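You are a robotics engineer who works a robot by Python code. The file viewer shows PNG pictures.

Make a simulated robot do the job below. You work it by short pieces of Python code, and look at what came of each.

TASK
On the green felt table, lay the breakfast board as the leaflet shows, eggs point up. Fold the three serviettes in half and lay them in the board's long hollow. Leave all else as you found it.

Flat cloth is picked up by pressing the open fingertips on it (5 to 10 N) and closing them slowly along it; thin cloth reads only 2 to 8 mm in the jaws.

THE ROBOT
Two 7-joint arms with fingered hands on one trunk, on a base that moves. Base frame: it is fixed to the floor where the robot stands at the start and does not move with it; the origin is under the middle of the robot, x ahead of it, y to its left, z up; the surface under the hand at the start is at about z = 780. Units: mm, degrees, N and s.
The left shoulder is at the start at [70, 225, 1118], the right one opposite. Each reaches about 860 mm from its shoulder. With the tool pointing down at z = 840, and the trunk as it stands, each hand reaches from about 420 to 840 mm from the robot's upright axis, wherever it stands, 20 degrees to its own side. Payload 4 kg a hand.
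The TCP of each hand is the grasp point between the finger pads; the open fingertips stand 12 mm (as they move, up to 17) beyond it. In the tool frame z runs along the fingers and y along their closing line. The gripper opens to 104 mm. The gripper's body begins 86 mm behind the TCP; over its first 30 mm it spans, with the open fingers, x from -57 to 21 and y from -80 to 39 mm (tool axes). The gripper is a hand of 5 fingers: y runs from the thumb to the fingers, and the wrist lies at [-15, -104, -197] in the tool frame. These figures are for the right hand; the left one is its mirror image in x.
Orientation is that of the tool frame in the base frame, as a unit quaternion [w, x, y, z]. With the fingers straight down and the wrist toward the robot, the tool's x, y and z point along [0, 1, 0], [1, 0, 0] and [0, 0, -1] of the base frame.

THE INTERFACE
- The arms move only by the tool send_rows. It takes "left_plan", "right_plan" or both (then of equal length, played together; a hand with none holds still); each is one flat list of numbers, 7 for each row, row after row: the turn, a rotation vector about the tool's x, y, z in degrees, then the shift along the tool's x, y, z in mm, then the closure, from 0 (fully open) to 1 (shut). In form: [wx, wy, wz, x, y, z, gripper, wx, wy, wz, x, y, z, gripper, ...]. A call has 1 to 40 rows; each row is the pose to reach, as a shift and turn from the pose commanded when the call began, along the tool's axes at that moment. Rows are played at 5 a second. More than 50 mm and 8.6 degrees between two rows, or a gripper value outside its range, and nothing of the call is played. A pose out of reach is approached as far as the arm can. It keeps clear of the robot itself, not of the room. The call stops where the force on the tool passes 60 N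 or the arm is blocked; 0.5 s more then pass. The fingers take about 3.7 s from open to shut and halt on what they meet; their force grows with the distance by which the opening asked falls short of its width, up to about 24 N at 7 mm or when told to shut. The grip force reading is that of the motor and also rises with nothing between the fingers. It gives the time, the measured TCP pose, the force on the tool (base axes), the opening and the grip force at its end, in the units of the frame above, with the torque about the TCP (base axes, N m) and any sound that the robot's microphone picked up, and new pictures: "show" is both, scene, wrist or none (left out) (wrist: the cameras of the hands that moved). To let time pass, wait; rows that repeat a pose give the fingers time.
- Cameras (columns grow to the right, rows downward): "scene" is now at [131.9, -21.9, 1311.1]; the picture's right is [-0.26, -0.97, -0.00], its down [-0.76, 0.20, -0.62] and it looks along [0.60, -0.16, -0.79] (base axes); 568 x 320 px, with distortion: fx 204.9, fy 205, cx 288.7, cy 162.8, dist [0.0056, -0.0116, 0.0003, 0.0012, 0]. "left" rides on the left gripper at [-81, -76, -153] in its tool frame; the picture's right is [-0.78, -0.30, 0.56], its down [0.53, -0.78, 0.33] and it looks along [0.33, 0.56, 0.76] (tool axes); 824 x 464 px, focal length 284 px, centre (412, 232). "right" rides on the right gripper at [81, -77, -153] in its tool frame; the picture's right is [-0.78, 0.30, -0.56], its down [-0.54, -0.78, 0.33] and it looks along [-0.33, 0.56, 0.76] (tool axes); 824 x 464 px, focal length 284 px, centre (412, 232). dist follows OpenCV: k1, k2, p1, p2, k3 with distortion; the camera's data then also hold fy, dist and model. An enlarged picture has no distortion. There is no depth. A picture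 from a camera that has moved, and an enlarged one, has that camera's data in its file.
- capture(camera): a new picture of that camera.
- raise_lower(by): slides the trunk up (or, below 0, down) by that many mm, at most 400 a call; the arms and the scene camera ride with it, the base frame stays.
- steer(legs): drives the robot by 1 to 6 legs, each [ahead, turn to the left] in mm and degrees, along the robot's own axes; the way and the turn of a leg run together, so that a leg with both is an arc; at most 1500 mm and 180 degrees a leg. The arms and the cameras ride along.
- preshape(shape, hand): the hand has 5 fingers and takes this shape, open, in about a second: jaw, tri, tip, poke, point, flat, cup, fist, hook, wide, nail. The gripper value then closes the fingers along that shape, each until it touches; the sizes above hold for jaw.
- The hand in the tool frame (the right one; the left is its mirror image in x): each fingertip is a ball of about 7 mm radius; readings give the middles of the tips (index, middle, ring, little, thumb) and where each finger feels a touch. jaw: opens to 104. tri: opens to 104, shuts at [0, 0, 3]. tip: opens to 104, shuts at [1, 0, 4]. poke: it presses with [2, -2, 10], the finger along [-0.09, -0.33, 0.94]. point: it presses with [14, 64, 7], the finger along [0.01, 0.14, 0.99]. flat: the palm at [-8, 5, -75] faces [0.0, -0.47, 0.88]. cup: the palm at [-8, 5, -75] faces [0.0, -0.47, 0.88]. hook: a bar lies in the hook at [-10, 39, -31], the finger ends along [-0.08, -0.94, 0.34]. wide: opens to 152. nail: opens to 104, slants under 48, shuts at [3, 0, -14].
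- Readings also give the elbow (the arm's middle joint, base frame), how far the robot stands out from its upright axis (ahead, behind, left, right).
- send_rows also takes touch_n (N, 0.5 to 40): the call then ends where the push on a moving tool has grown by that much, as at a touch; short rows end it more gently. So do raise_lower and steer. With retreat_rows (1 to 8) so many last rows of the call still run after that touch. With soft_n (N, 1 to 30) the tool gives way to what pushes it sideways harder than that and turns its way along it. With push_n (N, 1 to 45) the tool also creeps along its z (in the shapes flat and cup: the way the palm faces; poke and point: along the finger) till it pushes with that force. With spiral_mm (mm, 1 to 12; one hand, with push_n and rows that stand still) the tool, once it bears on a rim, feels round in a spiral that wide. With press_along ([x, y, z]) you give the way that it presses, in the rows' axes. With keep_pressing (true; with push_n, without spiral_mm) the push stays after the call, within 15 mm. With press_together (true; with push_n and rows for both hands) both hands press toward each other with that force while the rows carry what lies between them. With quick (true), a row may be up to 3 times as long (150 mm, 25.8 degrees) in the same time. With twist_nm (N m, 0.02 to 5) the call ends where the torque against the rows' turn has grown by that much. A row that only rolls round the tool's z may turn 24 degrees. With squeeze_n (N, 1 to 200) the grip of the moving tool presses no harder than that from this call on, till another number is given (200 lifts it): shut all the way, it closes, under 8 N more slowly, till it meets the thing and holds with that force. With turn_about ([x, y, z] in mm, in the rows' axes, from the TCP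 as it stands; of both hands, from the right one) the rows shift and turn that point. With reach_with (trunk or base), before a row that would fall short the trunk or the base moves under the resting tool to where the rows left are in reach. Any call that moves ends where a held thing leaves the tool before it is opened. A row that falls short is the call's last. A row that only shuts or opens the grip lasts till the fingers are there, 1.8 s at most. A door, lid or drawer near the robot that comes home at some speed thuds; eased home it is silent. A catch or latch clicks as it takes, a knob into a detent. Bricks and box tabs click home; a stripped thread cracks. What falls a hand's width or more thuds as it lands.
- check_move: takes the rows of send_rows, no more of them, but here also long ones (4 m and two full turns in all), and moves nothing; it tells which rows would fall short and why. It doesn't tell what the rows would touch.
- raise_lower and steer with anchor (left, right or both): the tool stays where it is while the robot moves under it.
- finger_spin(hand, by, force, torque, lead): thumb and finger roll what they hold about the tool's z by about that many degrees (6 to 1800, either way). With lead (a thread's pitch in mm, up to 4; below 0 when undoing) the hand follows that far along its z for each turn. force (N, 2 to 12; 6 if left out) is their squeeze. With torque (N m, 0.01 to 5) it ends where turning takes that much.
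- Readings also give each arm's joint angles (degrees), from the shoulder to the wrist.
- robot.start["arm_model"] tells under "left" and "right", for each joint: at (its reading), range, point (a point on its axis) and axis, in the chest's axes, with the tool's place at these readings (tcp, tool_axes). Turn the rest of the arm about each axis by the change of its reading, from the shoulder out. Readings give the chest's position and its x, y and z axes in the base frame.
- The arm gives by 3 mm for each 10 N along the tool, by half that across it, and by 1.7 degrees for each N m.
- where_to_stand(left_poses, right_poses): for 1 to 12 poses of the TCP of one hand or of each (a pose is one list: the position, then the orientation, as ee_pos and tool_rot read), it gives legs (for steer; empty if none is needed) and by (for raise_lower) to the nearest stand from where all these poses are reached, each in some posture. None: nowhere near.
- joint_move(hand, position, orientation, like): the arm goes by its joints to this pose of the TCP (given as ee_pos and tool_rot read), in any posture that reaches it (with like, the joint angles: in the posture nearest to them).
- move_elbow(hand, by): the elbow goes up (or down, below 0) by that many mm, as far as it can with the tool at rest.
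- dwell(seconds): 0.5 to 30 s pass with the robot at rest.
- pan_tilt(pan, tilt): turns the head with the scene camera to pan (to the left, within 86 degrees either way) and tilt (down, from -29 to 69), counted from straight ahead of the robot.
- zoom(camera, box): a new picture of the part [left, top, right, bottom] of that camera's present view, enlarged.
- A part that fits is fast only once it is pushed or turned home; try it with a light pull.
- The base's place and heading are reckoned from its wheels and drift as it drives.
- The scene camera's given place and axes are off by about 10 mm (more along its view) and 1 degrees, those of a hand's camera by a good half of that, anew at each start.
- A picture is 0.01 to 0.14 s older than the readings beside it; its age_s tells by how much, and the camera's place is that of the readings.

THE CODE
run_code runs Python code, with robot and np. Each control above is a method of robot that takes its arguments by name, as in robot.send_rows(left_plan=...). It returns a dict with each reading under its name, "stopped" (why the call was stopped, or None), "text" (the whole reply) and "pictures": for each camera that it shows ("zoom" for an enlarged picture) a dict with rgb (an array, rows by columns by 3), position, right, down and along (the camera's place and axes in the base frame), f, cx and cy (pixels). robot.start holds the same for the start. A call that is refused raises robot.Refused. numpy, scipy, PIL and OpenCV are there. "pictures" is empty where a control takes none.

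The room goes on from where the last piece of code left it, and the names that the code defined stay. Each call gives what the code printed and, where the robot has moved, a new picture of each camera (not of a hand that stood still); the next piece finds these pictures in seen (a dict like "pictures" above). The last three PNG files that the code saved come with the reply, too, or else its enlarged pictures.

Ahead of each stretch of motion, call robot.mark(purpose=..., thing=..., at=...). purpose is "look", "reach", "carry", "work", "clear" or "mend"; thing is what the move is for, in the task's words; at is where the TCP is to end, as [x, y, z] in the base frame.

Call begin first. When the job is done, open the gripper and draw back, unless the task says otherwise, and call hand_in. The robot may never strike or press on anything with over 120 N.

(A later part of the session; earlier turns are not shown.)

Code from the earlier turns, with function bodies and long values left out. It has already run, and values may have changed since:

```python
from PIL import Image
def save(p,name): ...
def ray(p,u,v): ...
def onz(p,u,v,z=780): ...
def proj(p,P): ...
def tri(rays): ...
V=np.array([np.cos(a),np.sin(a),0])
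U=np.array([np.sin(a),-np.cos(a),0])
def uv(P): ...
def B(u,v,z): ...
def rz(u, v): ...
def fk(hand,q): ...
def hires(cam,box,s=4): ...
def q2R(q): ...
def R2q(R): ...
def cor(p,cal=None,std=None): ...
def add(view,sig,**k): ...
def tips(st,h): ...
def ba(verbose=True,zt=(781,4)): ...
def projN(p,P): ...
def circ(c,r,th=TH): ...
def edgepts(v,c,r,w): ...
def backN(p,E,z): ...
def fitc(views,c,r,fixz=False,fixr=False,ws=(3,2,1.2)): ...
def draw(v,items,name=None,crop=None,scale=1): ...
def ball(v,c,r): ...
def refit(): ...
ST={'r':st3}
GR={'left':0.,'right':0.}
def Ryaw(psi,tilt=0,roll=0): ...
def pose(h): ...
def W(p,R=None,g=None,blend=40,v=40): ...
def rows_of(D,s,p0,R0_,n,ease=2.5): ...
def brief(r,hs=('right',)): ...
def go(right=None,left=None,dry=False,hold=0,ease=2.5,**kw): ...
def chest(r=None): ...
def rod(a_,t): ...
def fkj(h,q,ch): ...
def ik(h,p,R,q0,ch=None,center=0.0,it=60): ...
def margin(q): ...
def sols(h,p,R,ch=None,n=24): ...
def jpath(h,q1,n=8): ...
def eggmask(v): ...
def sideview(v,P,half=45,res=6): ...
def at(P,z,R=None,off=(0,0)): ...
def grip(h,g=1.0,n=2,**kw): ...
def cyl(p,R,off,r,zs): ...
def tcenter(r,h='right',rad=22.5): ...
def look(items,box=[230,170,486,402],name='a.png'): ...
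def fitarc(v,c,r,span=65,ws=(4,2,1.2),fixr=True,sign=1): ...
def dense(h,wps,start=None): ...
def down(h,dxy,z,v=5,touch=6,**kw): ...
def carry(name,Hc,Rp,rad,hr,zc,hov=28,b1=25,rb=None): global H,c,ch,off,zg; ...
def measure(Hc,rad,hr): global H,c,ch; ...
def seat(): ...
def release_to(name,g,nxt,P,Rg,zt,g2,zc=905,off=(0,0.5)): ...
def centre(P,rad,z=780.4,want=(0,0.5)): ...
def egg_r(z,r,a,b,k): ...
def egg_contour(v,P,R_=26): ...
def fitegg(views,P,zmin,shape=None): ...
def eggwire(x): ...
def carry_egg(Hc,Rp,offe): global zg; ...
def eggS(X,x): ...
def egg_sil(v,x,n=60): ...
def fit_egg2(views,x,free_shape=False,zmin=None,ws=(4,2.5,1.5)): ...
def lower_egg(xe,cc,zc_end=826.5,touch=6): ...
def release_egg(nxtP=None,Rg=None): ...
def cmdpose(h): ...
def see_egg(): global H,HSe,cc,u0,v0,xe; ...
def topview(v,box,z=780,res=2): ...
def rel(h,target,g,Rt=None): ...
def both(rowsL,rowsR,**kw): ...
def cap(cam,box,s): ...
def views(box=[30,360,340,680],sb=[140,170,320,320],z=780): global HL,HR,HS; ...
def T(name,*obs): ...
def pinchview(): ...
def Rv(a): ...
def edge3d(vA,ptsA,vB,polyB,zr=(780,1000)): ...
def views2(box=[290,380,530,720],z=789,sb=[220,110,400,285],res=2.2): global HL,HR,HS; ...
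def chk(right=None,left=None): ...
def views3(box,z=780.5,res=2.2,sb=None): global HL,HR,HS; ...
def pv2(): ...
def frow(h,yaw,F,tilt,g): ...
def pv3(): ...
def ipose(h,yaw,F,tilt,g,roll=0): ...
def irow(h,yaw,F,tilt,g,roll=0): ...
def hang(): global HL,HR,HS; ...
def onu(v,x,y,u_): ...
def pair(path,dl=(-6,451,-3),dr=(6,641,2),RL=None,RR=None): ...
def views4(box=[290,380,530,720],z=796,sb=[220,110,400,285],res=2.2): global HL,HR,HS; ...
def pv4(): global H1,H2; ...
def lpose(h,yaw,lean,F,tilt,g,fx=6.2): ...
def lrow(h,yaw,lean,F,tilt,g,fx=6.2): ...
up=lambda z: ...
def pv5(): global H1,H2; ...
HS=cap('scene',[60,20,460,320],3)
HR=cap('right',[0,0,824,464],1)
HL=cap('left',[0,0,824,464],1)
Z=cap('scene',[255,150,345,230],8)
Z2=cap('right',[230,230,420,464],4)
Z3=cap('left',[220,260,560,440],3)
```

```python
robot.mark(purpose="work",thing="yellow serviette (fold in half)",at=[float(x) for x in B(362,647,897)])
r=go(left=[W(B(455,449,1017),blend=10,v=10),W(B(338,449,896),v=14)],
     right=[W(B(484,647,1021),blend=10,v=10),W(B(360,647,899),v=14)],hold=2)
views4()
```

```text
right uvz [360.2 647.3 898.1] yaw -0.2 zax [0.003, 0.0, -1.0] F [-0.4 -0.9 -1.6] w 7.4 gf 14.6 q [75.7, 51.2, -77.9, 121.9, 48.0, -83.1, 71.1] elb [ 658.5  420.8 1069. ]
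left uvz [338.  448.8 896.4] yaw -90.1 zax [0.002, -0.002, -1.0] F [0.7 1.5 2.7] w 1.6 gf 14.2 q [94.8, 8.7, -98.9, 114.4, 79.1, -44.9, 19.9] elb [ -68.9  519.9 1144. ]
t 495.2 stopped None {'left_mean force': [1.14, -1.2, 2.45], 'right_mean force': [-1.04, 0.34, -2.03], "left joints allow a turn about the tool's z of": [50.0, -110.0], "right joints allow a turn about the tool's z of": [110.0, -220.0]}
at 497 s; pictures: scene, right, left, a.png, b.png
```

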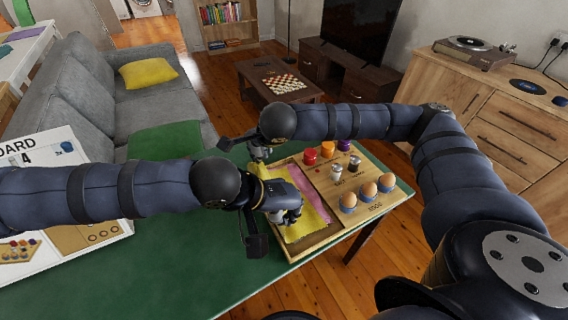

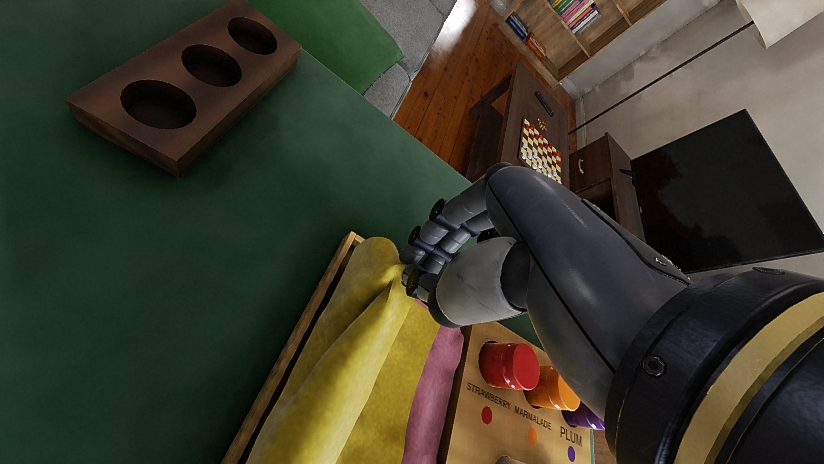

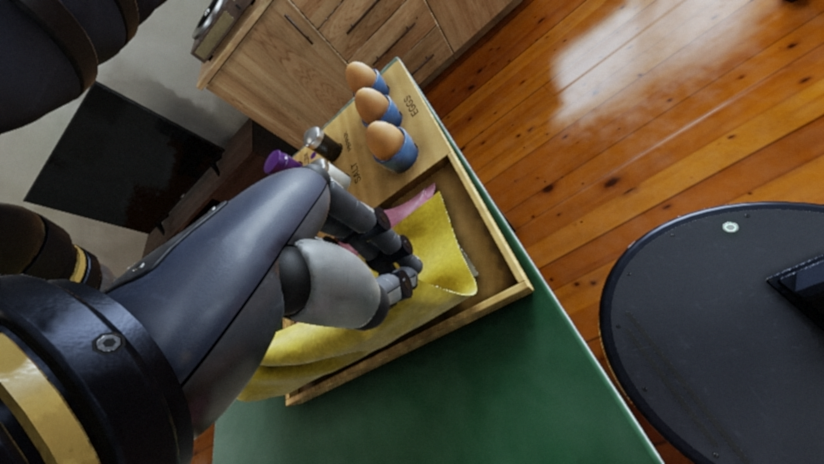

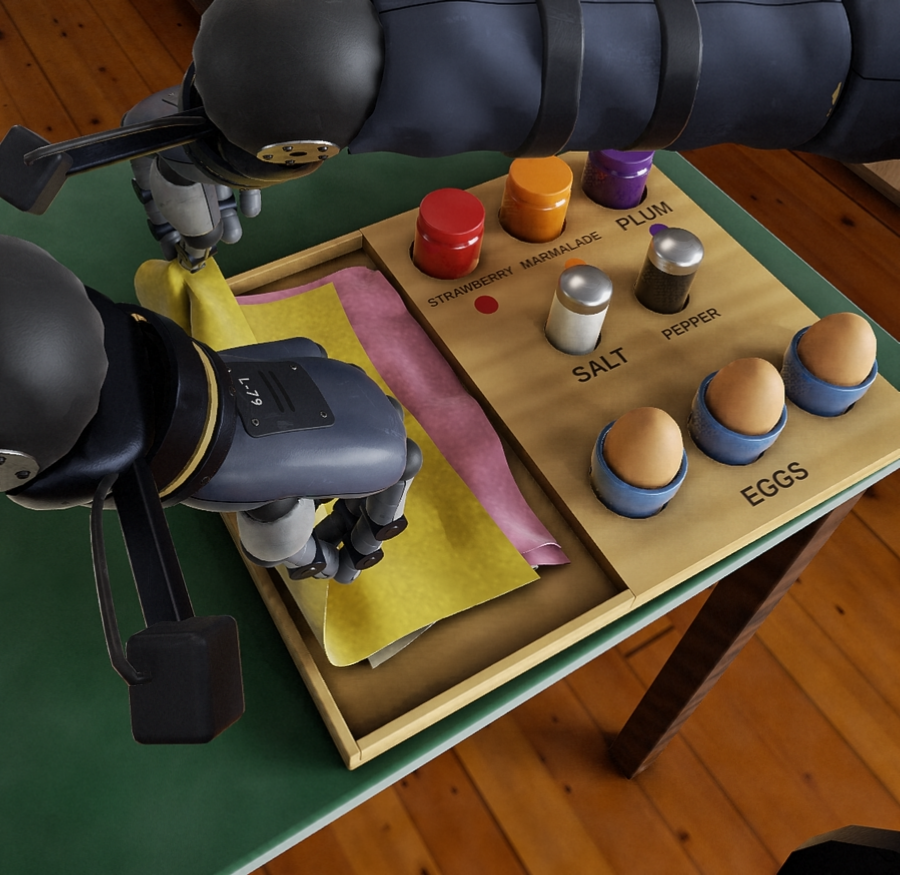

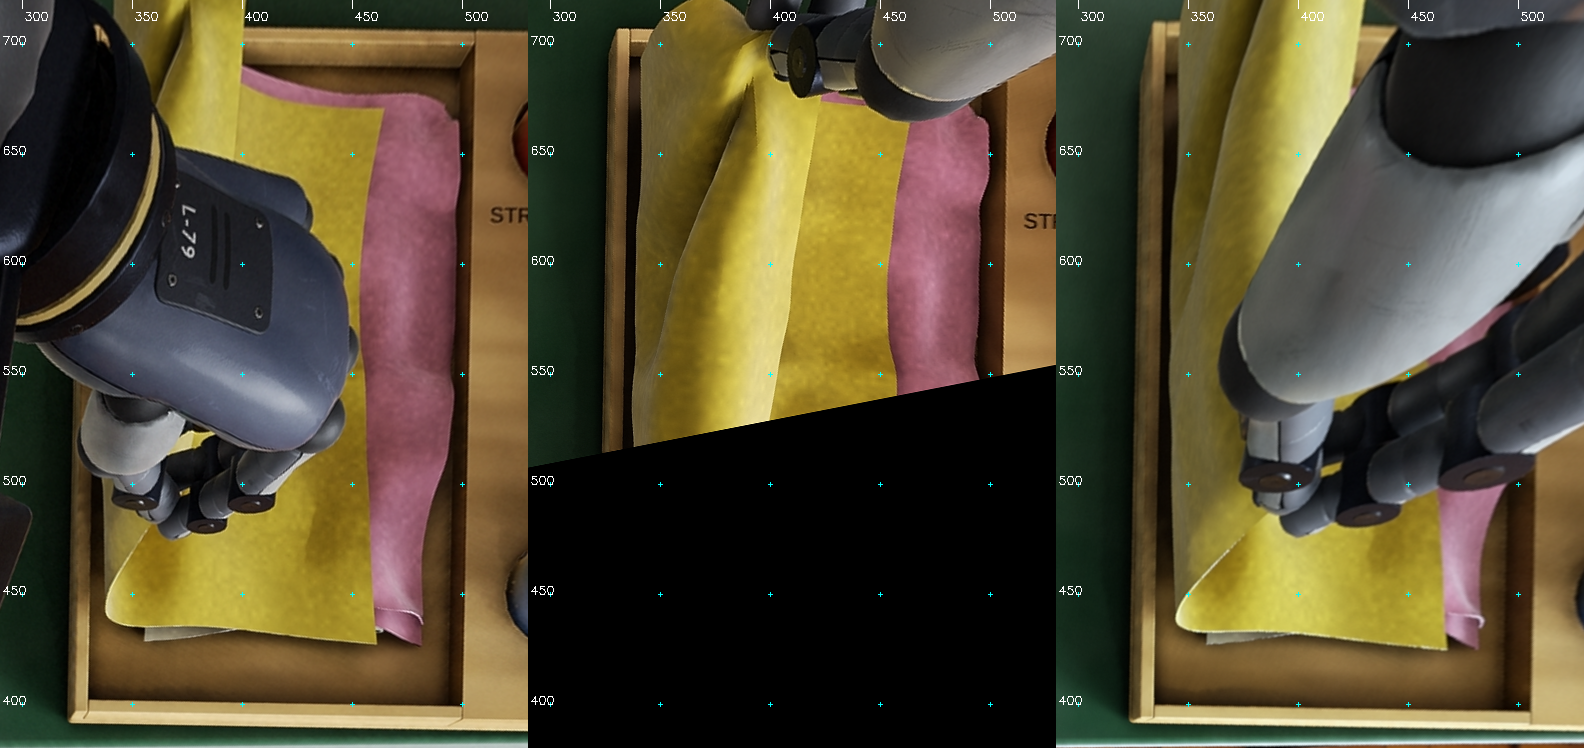

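```python
robot.mark(purpose="work",thing="yellow serviette (fold in half)",at=[float(x) for x in B(440,645,824)])
r=go(left=[W(B(395,449,880),Rv(6)@Ryaw(-90),blend=25,v=14),W(B(440,448,841),Rv(12)@Ryaw(-90),blend=8,v=11),W(B(437,449,823),Rv(12)@Ryaw(-90),v=6)],
     right=[W(B(404,647,881),Rv(6)@Ryaw(0),blend=25,v=14),W(B(443,647,842),Rv(12)@Ryaw(0),blend=8,v=11),W(B(440,645,824),Rv(12)@Ryaw(0),v=6)],hold=1)
views4(); pv4()
```

```text
right uvz [440.5 645.5 823.8] yaw -0.2 zax [0.205, -0.002, -0.979] F [ 1.2  1.5 -1.3] w 7.4 gf 13.9 q [70.2, 57.5, -85.8, 119.9, 36.0, -79.0, 65.8] elb [ 681.9  387.7 1056. ]
left uvz [437.3 449.1 823.4] yaw -89.8 zax [0.21, 0.002, -0.978] F [0.7 1.6 1.4] w 1.6 gf 14.1 q [74.0, -1.0, -98.3, 100.2, 57.4, -37.8, 20.3] elb [ -12.2  509.2 1027. ]
t 500.6 stopped None {"left joints allow a turn about the tool's z of": [10.0, -70.0], "right joints allow a turn about the tool's z of": [110.0, -220.0]}
at 501 s; pictures: scene, right, left, a.png, b.png, c.png
```

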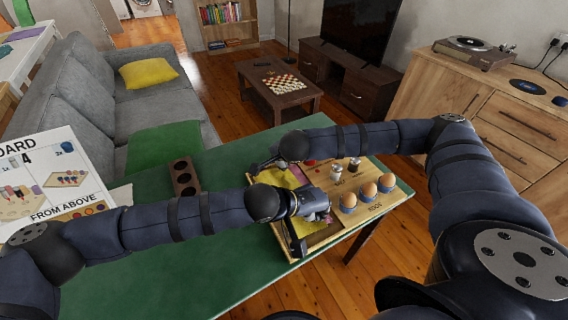

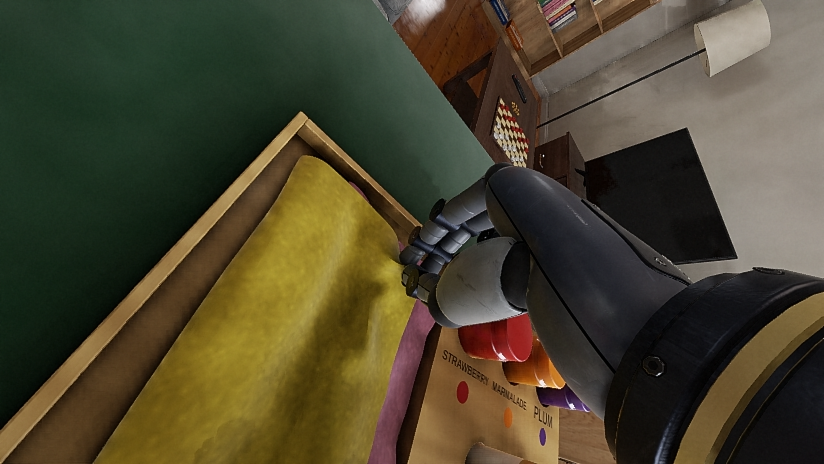

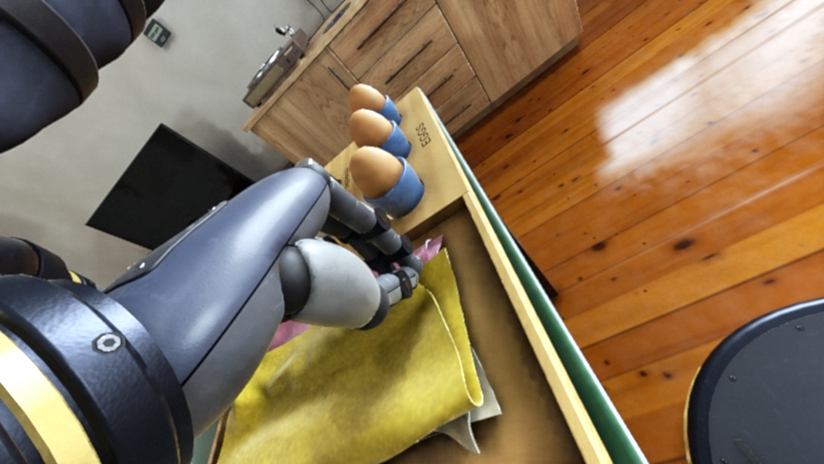

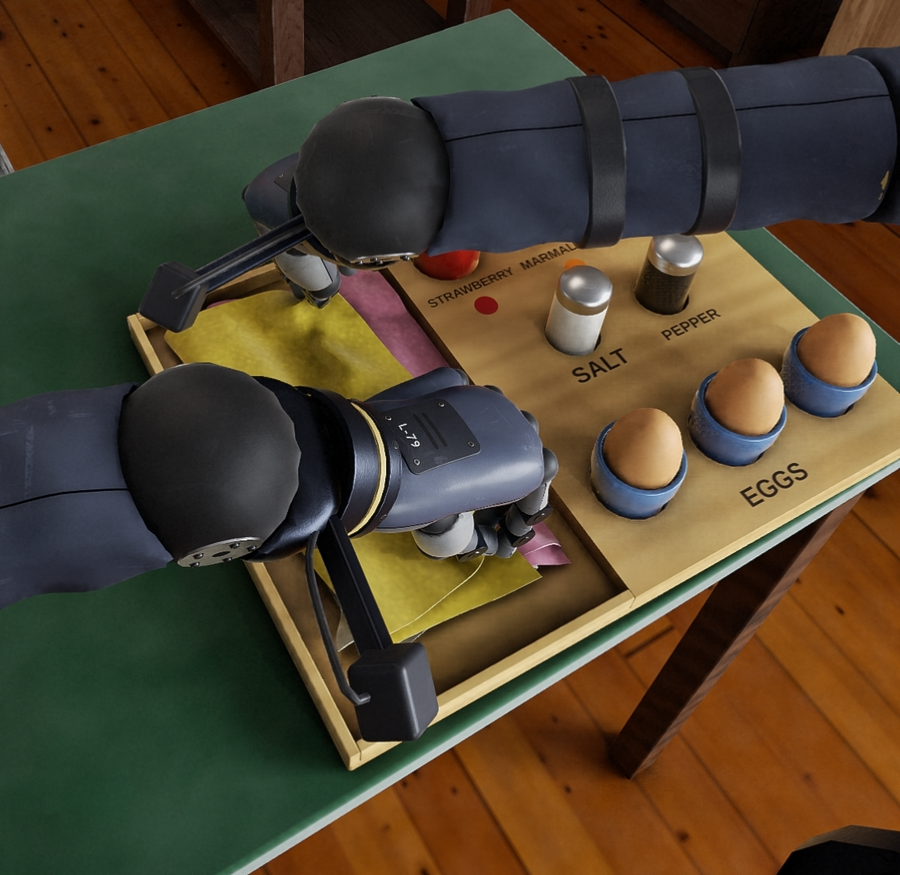

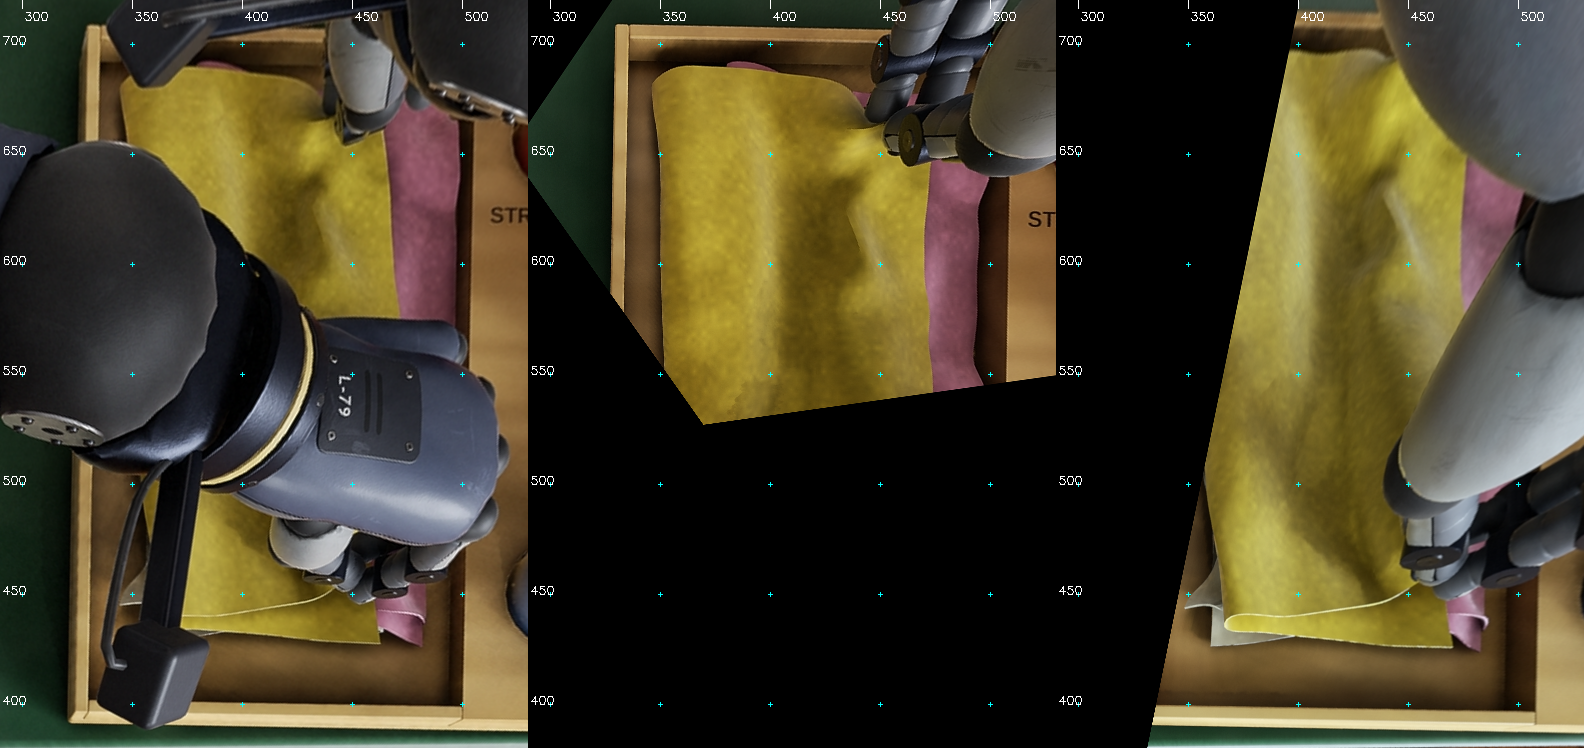

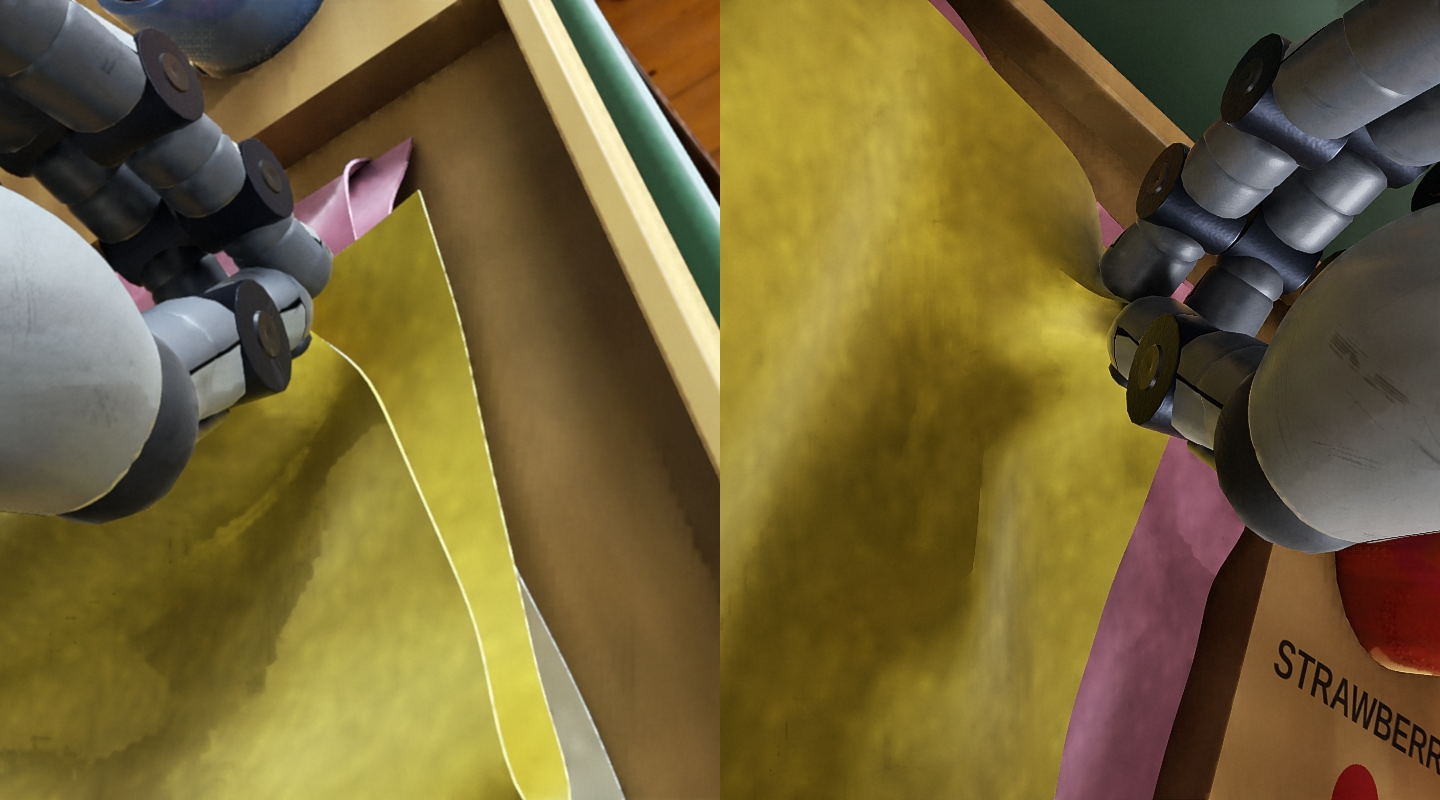

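```python
CP={h:cmdpose(h) for h in ('left','right')}
pl=CP['left'][0]; pr=CP['right'][0]
print(uv(pl),uv(pr))
def d(du,dv,dz): return du*U+dv*V+np.array([0,0,dz])
L=[rel('left',pl+d(0,-4,0),1.0),rel('left',pl+d(0,-9,-1),1.0),rel('left',pl+d(0,-9,-1),0.9),rel('left',pl+d(0,-9,0),0.75)]
R_=[rel('right',pr,1.0),rel('right',pr,1.0),rel('right',pr,0.88),rel('right',pr+d(0,0,1),0.72)]
r=both(L,R_)
pv4()
```

```text
[436.8 448.8 823.4] [440.3 644.9 823.6]
left uvz [437.6 440.1 822.9] yaw -89.8 zax [0.21, 0.002, -0.978] F [0.8 0.6 1.6] w 25.7 gf 0.1 q [73.3, -1.3, -98.2, 101.4, 55.3, -38.9, 22.2] elb [ -10.7  507.5 1022. ]
right uvz [440.8 645.6 824.5] yaw -0.2 zax [0.205, -0.002, -0.979] F [ 0.8 -0.2 -1.3] w 28.9 gf 0.1 q [70.3, 57.6, -85.8, 119.9, 36.1, -79.0, 65.7] elb [ 682.9  388.  1056. ]
t 502.3 stopped None {"left joints allow a turn about the tool's z of": [10.0, -70.0], "right joints allow a turn about the tool's z of": [110.0, -220.0]}
left [[-6.2, 20.4, 4.0], [11.0, 19.7, 3.8], [26.6, 21.4, 0.4], [43.4, 21.7, -11.7], [-0.2, -20.5, 3.3]]
right [[6.4, 22.2, 4.1], [-10.4, 21.5, 4.1], [-27.0, 22.3, -0.3], [-42.6, 23.2, -11.4], [-0.4, -22.2, 2.9]]
at 502 s; pictures: scene, right, left, c.png
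```

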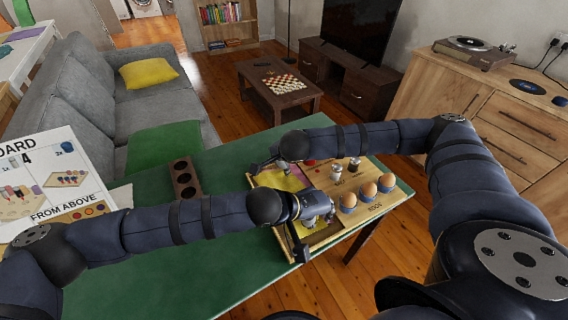

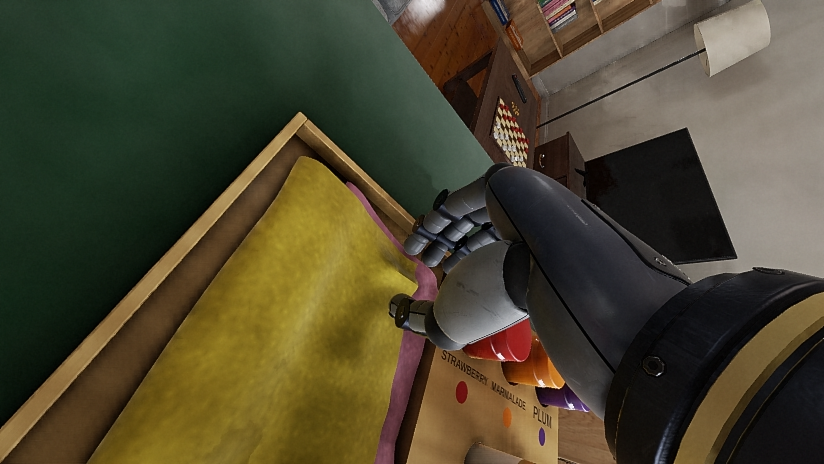

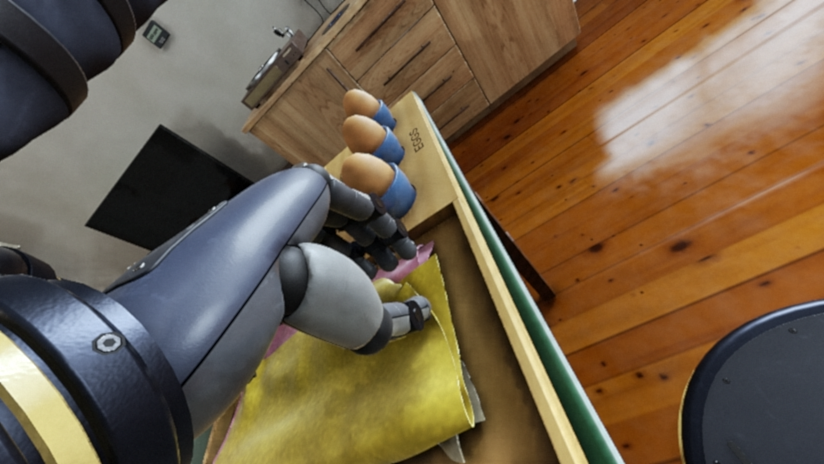

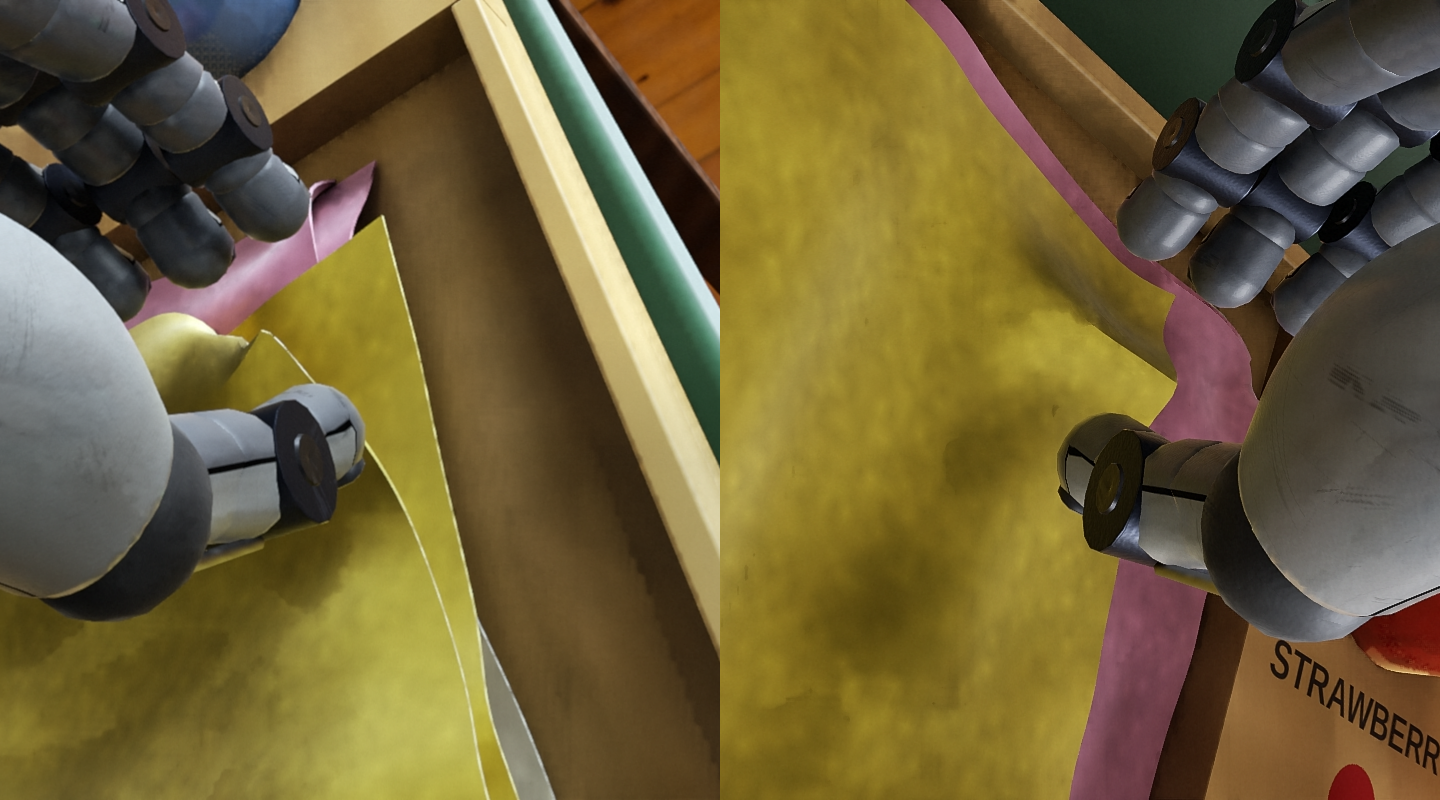

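```python
robot.mark(purpose="clear",thing="yellow serviette",at=[float(x) for x in B(440,630,905)])
r=go(left=[W(B(436,441,850),blend=12,v=14),W(B(422,446,880),v=14)],
     right=[W(B(440,645,852),blend=15,v=18),W(B(440,630,905),v=20)])
views4(); pv4()
```

```text
right uvz [440.8 629.9 904.8] yaw -0.2 zax [0.205, -0.005, -0.979] F [ 1.1 -0.3 -1.3] w 29.6 gf 0.0 q [80.2, 60.1, -81.8, 126.1, 47.8, -87.1, 62.9] elb [ 690.9  384.9 1089. ]
left uvz [422.6 446.5 879.7] yaw -89.8 zax [0.21, 0.004, -0.978] F [ 1.8 -0.9  0.3] w 26.4 gf 0.1 q [79.6, 1.5, -93.1, 106.4, 62.8, -42.8, 21.6] elb [ -26.6  516.7 1056. ]
t 504.0 stopped None {"left joints allow a turn about the tool's z of": [50.0, -80.0], "right joints allow a turn about the tool's z of": [120.0, -230.0]}
at 504 s; pictures: scene, right, left, a.png, b.png, c.png
```

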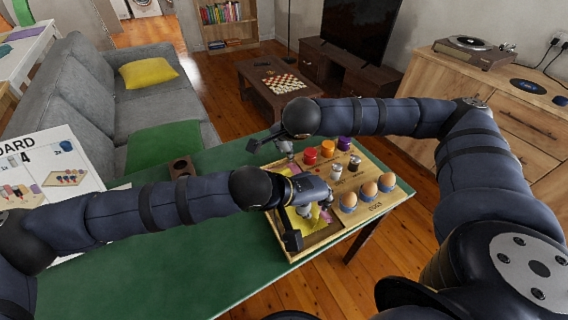

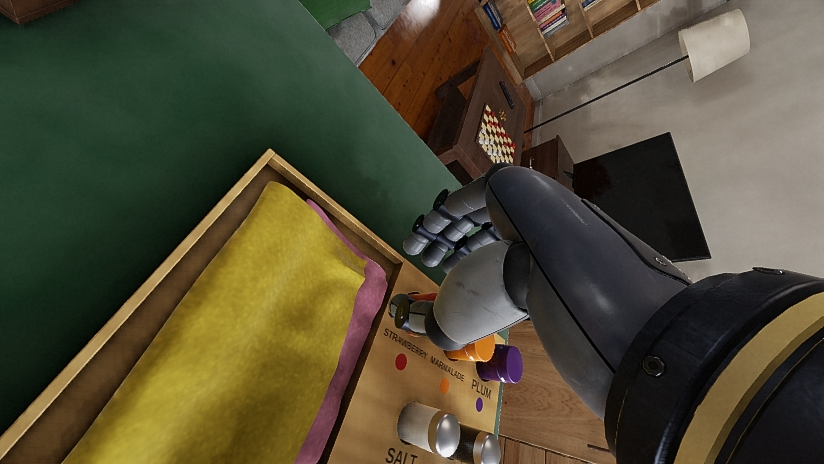

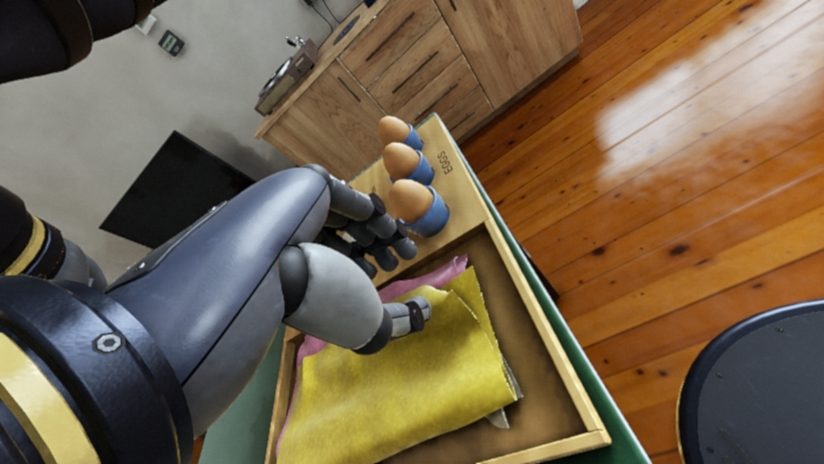

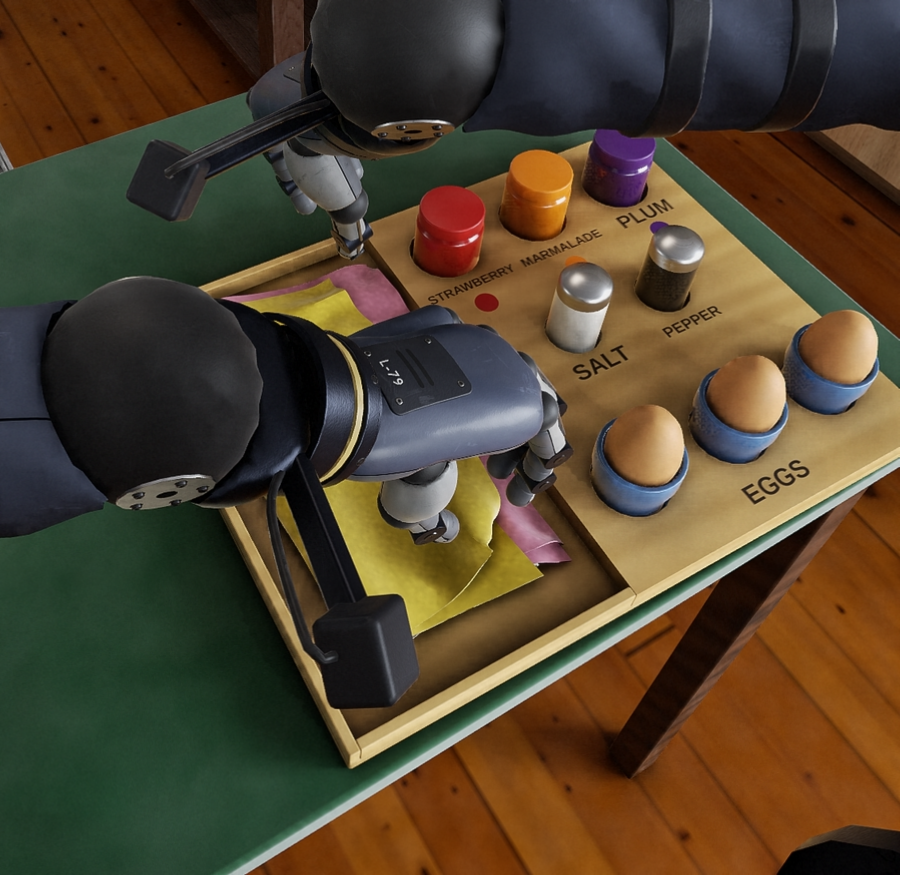

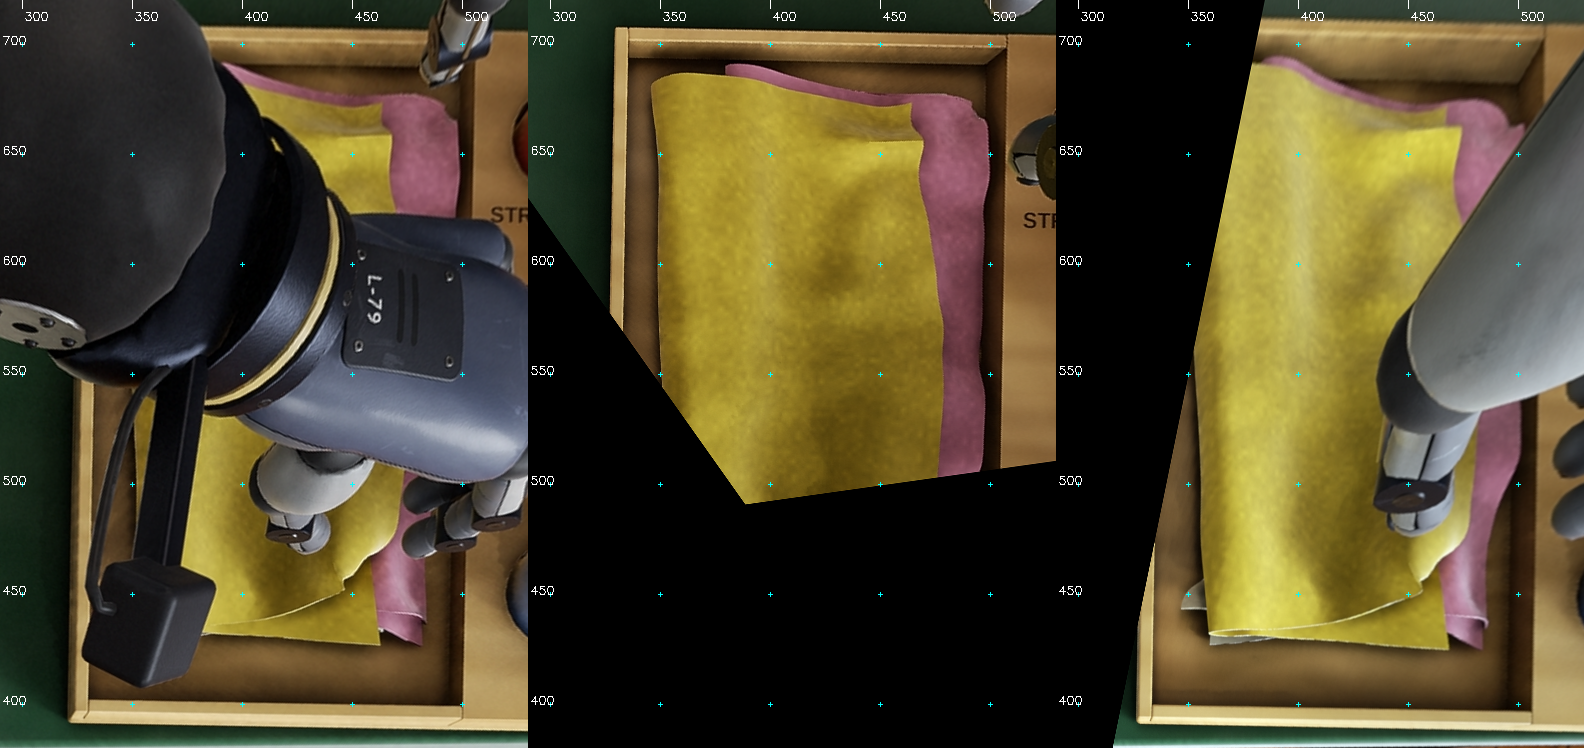

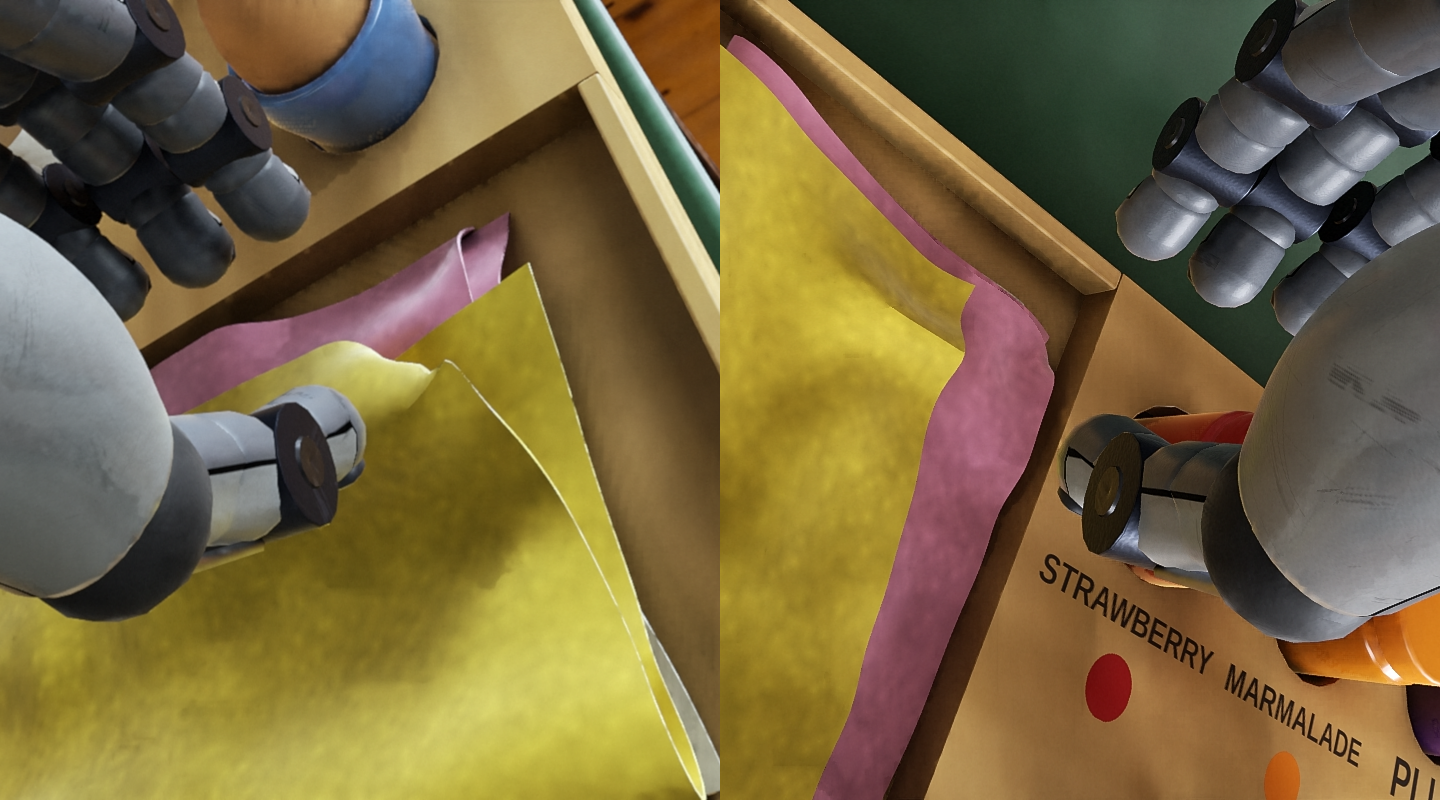

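```python
ZL=cap('left',[400,245,490,335],10); save(ZL,'a.png')
ZR=cap('right',[315,220,405,310],10); save(ZR,'b.png')
ZS=cap('scene',[300,195,345,240],14); ZS2=cap('scene',[265,150,310,195],14)
Image.fromarray(np.hstack([ZS['rgb'],ZS2['rgb']])).save('c.png'); print(ZL['rgb'].shape,ZR['rgb'].shape,ZS['rgb'].shape)
```

```text
(900, 900, 3) (900, 900, 3) (630, 630, 3)
at 504 s; pictures: a.png, b.png, c.png
```

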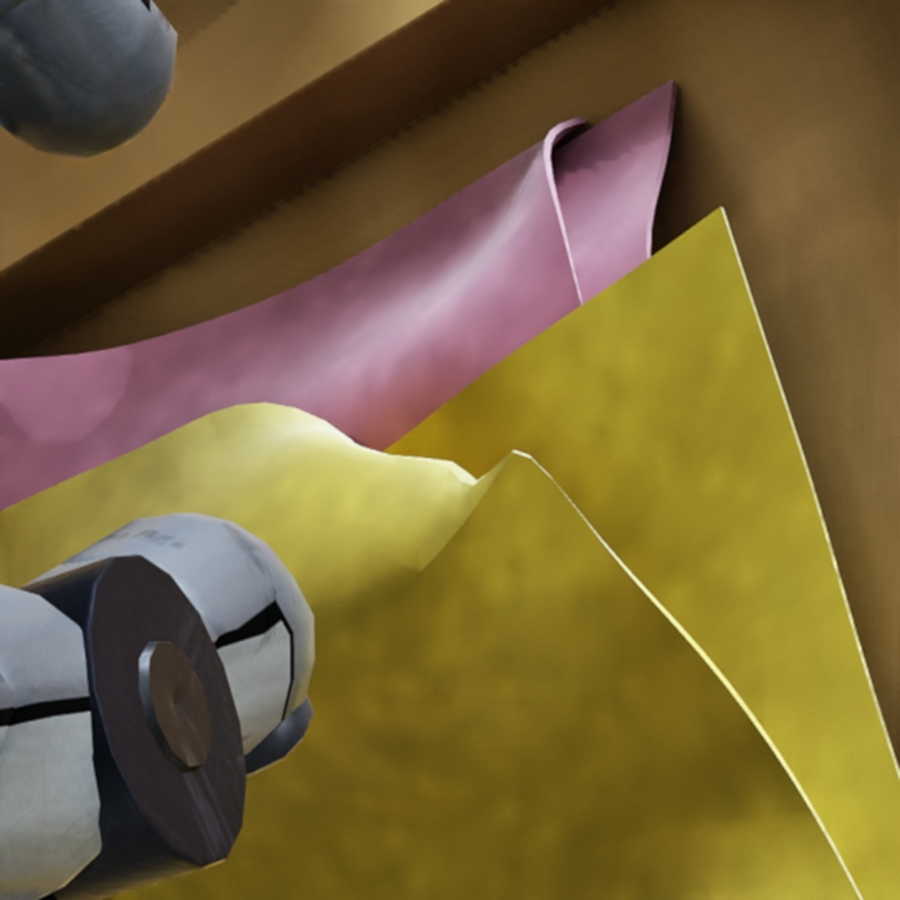

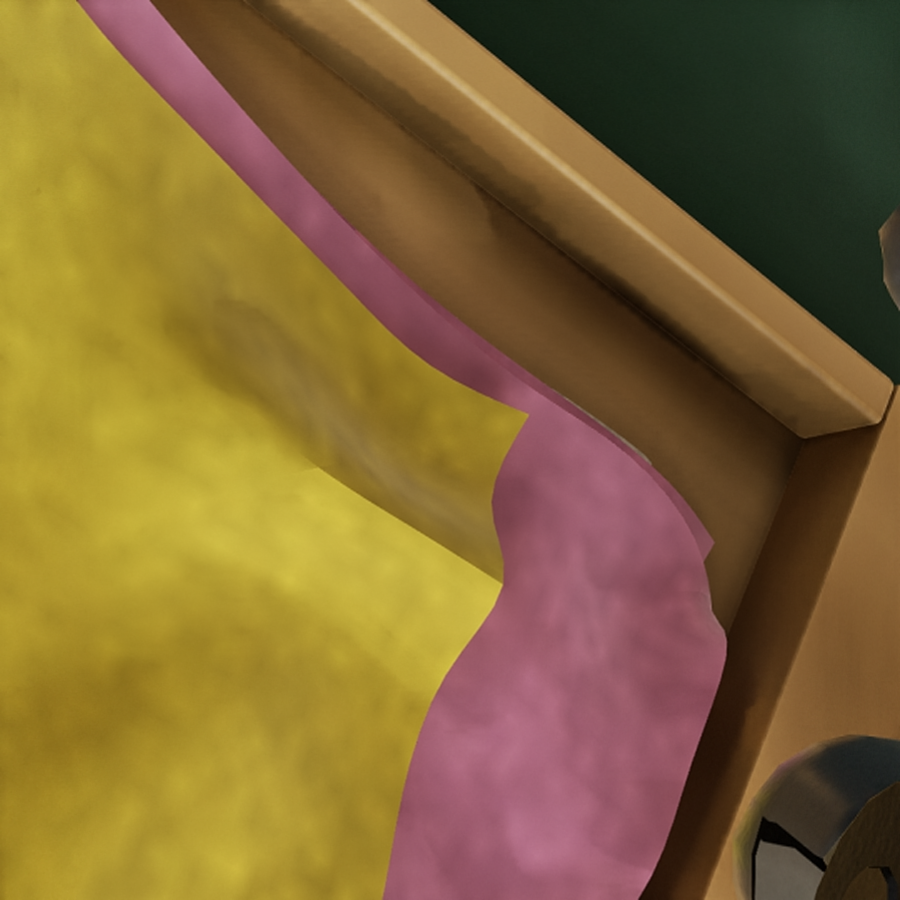

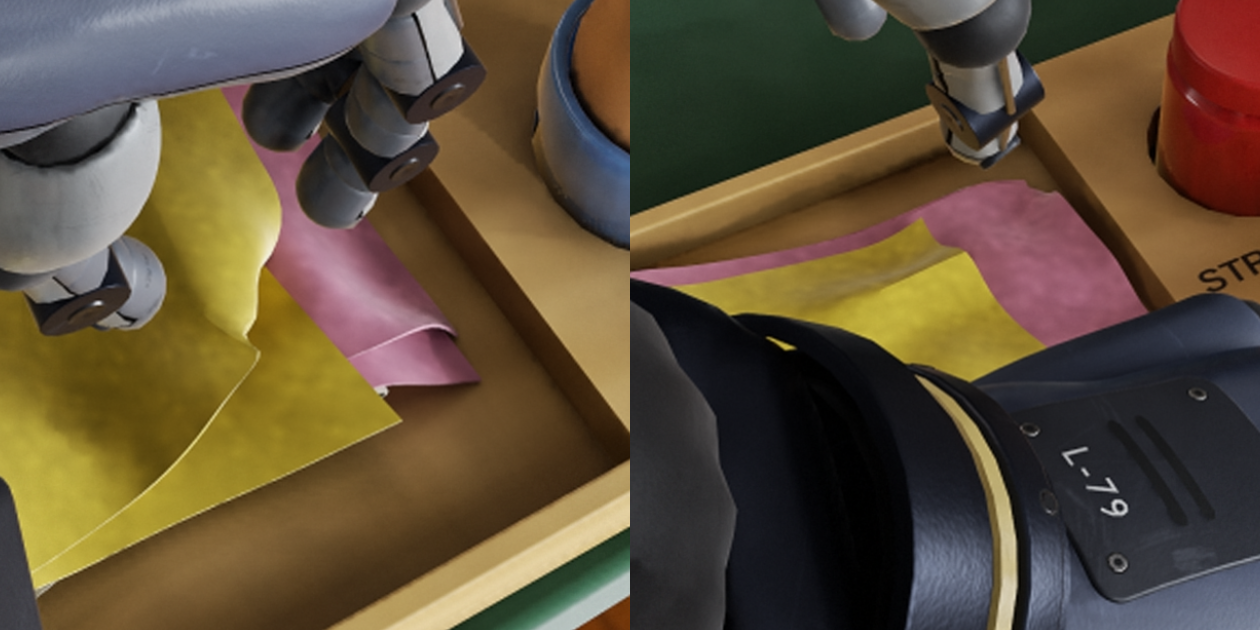

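```python
T('peak',(ZL,517,452),(ZS,260,353))
T('notch',(ZL,475,484),(ZS,250,335))
T('hump',(ZL,265,403),(ZS,281,228))
T('bottom corner',(ZL,722,208),(ZS,402,421))
T('pink bottom corner',(ZL,673,82),(ZS,480,382))
T('pink top corner',(ZL,585,121),(ZS,457,338))
T('far top corner',(ZR,529,415),(ZS2,920-630,219))
T('far ridge',(ZR,503,583),(ZS2,968-630,252))
for z in (800,805,810,815,820): print(z,'peak',uv(onz(cor(ZL),517,452,z)),uv(onz(cor(ZS),260,353,z)))
```

```text
peak [430.9 437.  834.8] [1.2 1.2]
notch [433.3 442.9 829.9] [0.9 0.9]
hump [453.3 460.8 825.4] [0.4 0.4]
bottom corner [453.2 419.6 817.3] [0.7 0.7]
pink bottom corner [477.2 423.  803.9] [0.6 0.6]
pink top corner [479.7 432.9 802.5] [0.8 0.8]
far top corner [462.8 672.2 797.9] [0.6 0.6]
far ridge [465.3 653.3 803. ] [0.2 0.2]
800 peak [453.4 449.9 800. ] [444.7 450.6 800. ]
805 peak [450.2 447.9 805. ] [442.7 448.8 805. ]
810 peak [446.9 445.9 810. ] [440.7 447.1 810. ]
815 peak [443.7 443.9 815. ] [438.7 445.3 815. ]
820 peak [440.5 441.8 820. ] [436.7 443.5 820. ]
at 504 s; pictures: none, as the robot has not moved
```

```python
robot.mark(purpose="mend",thing="yellow serviette's tucked near corner",at=[float(x) for x in B(428,482,803)])
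r=robot.preshape(shape='poke',hand='left'); ST['r']=r; GR['left']=0.0
print(r['text'][:900])
print([uv(p) for p in tips(r,'left')])
```

```text
time_s: 505.6
left_ee_pos: [321.8, -523.7, 879.5]
left_tool_rot: [0.105, 0.986, -0.127, -0.013]
left_wrist_force: [-1.5, -1.1, 0.5]
left_ft_torque: [0.43, -0.03, 0.14]
left_gripper_width: 0.0
left_gripper_force: 0.2
left_shape: poke
left_fingertips: [[-2.0, 3.3, 4.0], [9.2, -2.9, -44.5], [25.5, -6.9, -48.9], [38.5, -9.4, -55.4], [-11.7, -0.2, -36.8]]
left_joint angles: [79.6, 1.5, -93.1, 106.4, 62.7, -42.7, 21.6]
left_elbow: [506.0, -108.0, 1056.0]
right_ee_pos: [494.7, -588.4, 905.0]
right_tool_rot: [0.062, 0.79, 0.604, -0.082]
right_wrist_force: [-0.6, -0.8, -1.4]
right_ft_torque: [-0.11, -0.18, 0.05]
right_gripper_width: 29.6
right_gripper_force: 0.1
right_shape: jaw
right_fingertips: [[6.4, 22.2, 4.1], [-10.4, 21.5, 4.1], [-27.0, 22.3, -0.3], [-42.6, 23.2, -11.4], [-0.4, -22.2, 2.9]]
right_joint angles: [80.2, 60.0, -81.8, 126.1, 47.8, -87.2, 62.9]
right_elbow: [193.0, -767.0, 1089.0
[array([426.6, 444.4, 876.3]), array([410.3, 455.5, 922.4]), array([405.4, 471.7, 925.9]), array([401.5, 484.7, 931.7]), array([414.7, 434.6, 915.4])]
at 506 s; pictures: scene, left
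```

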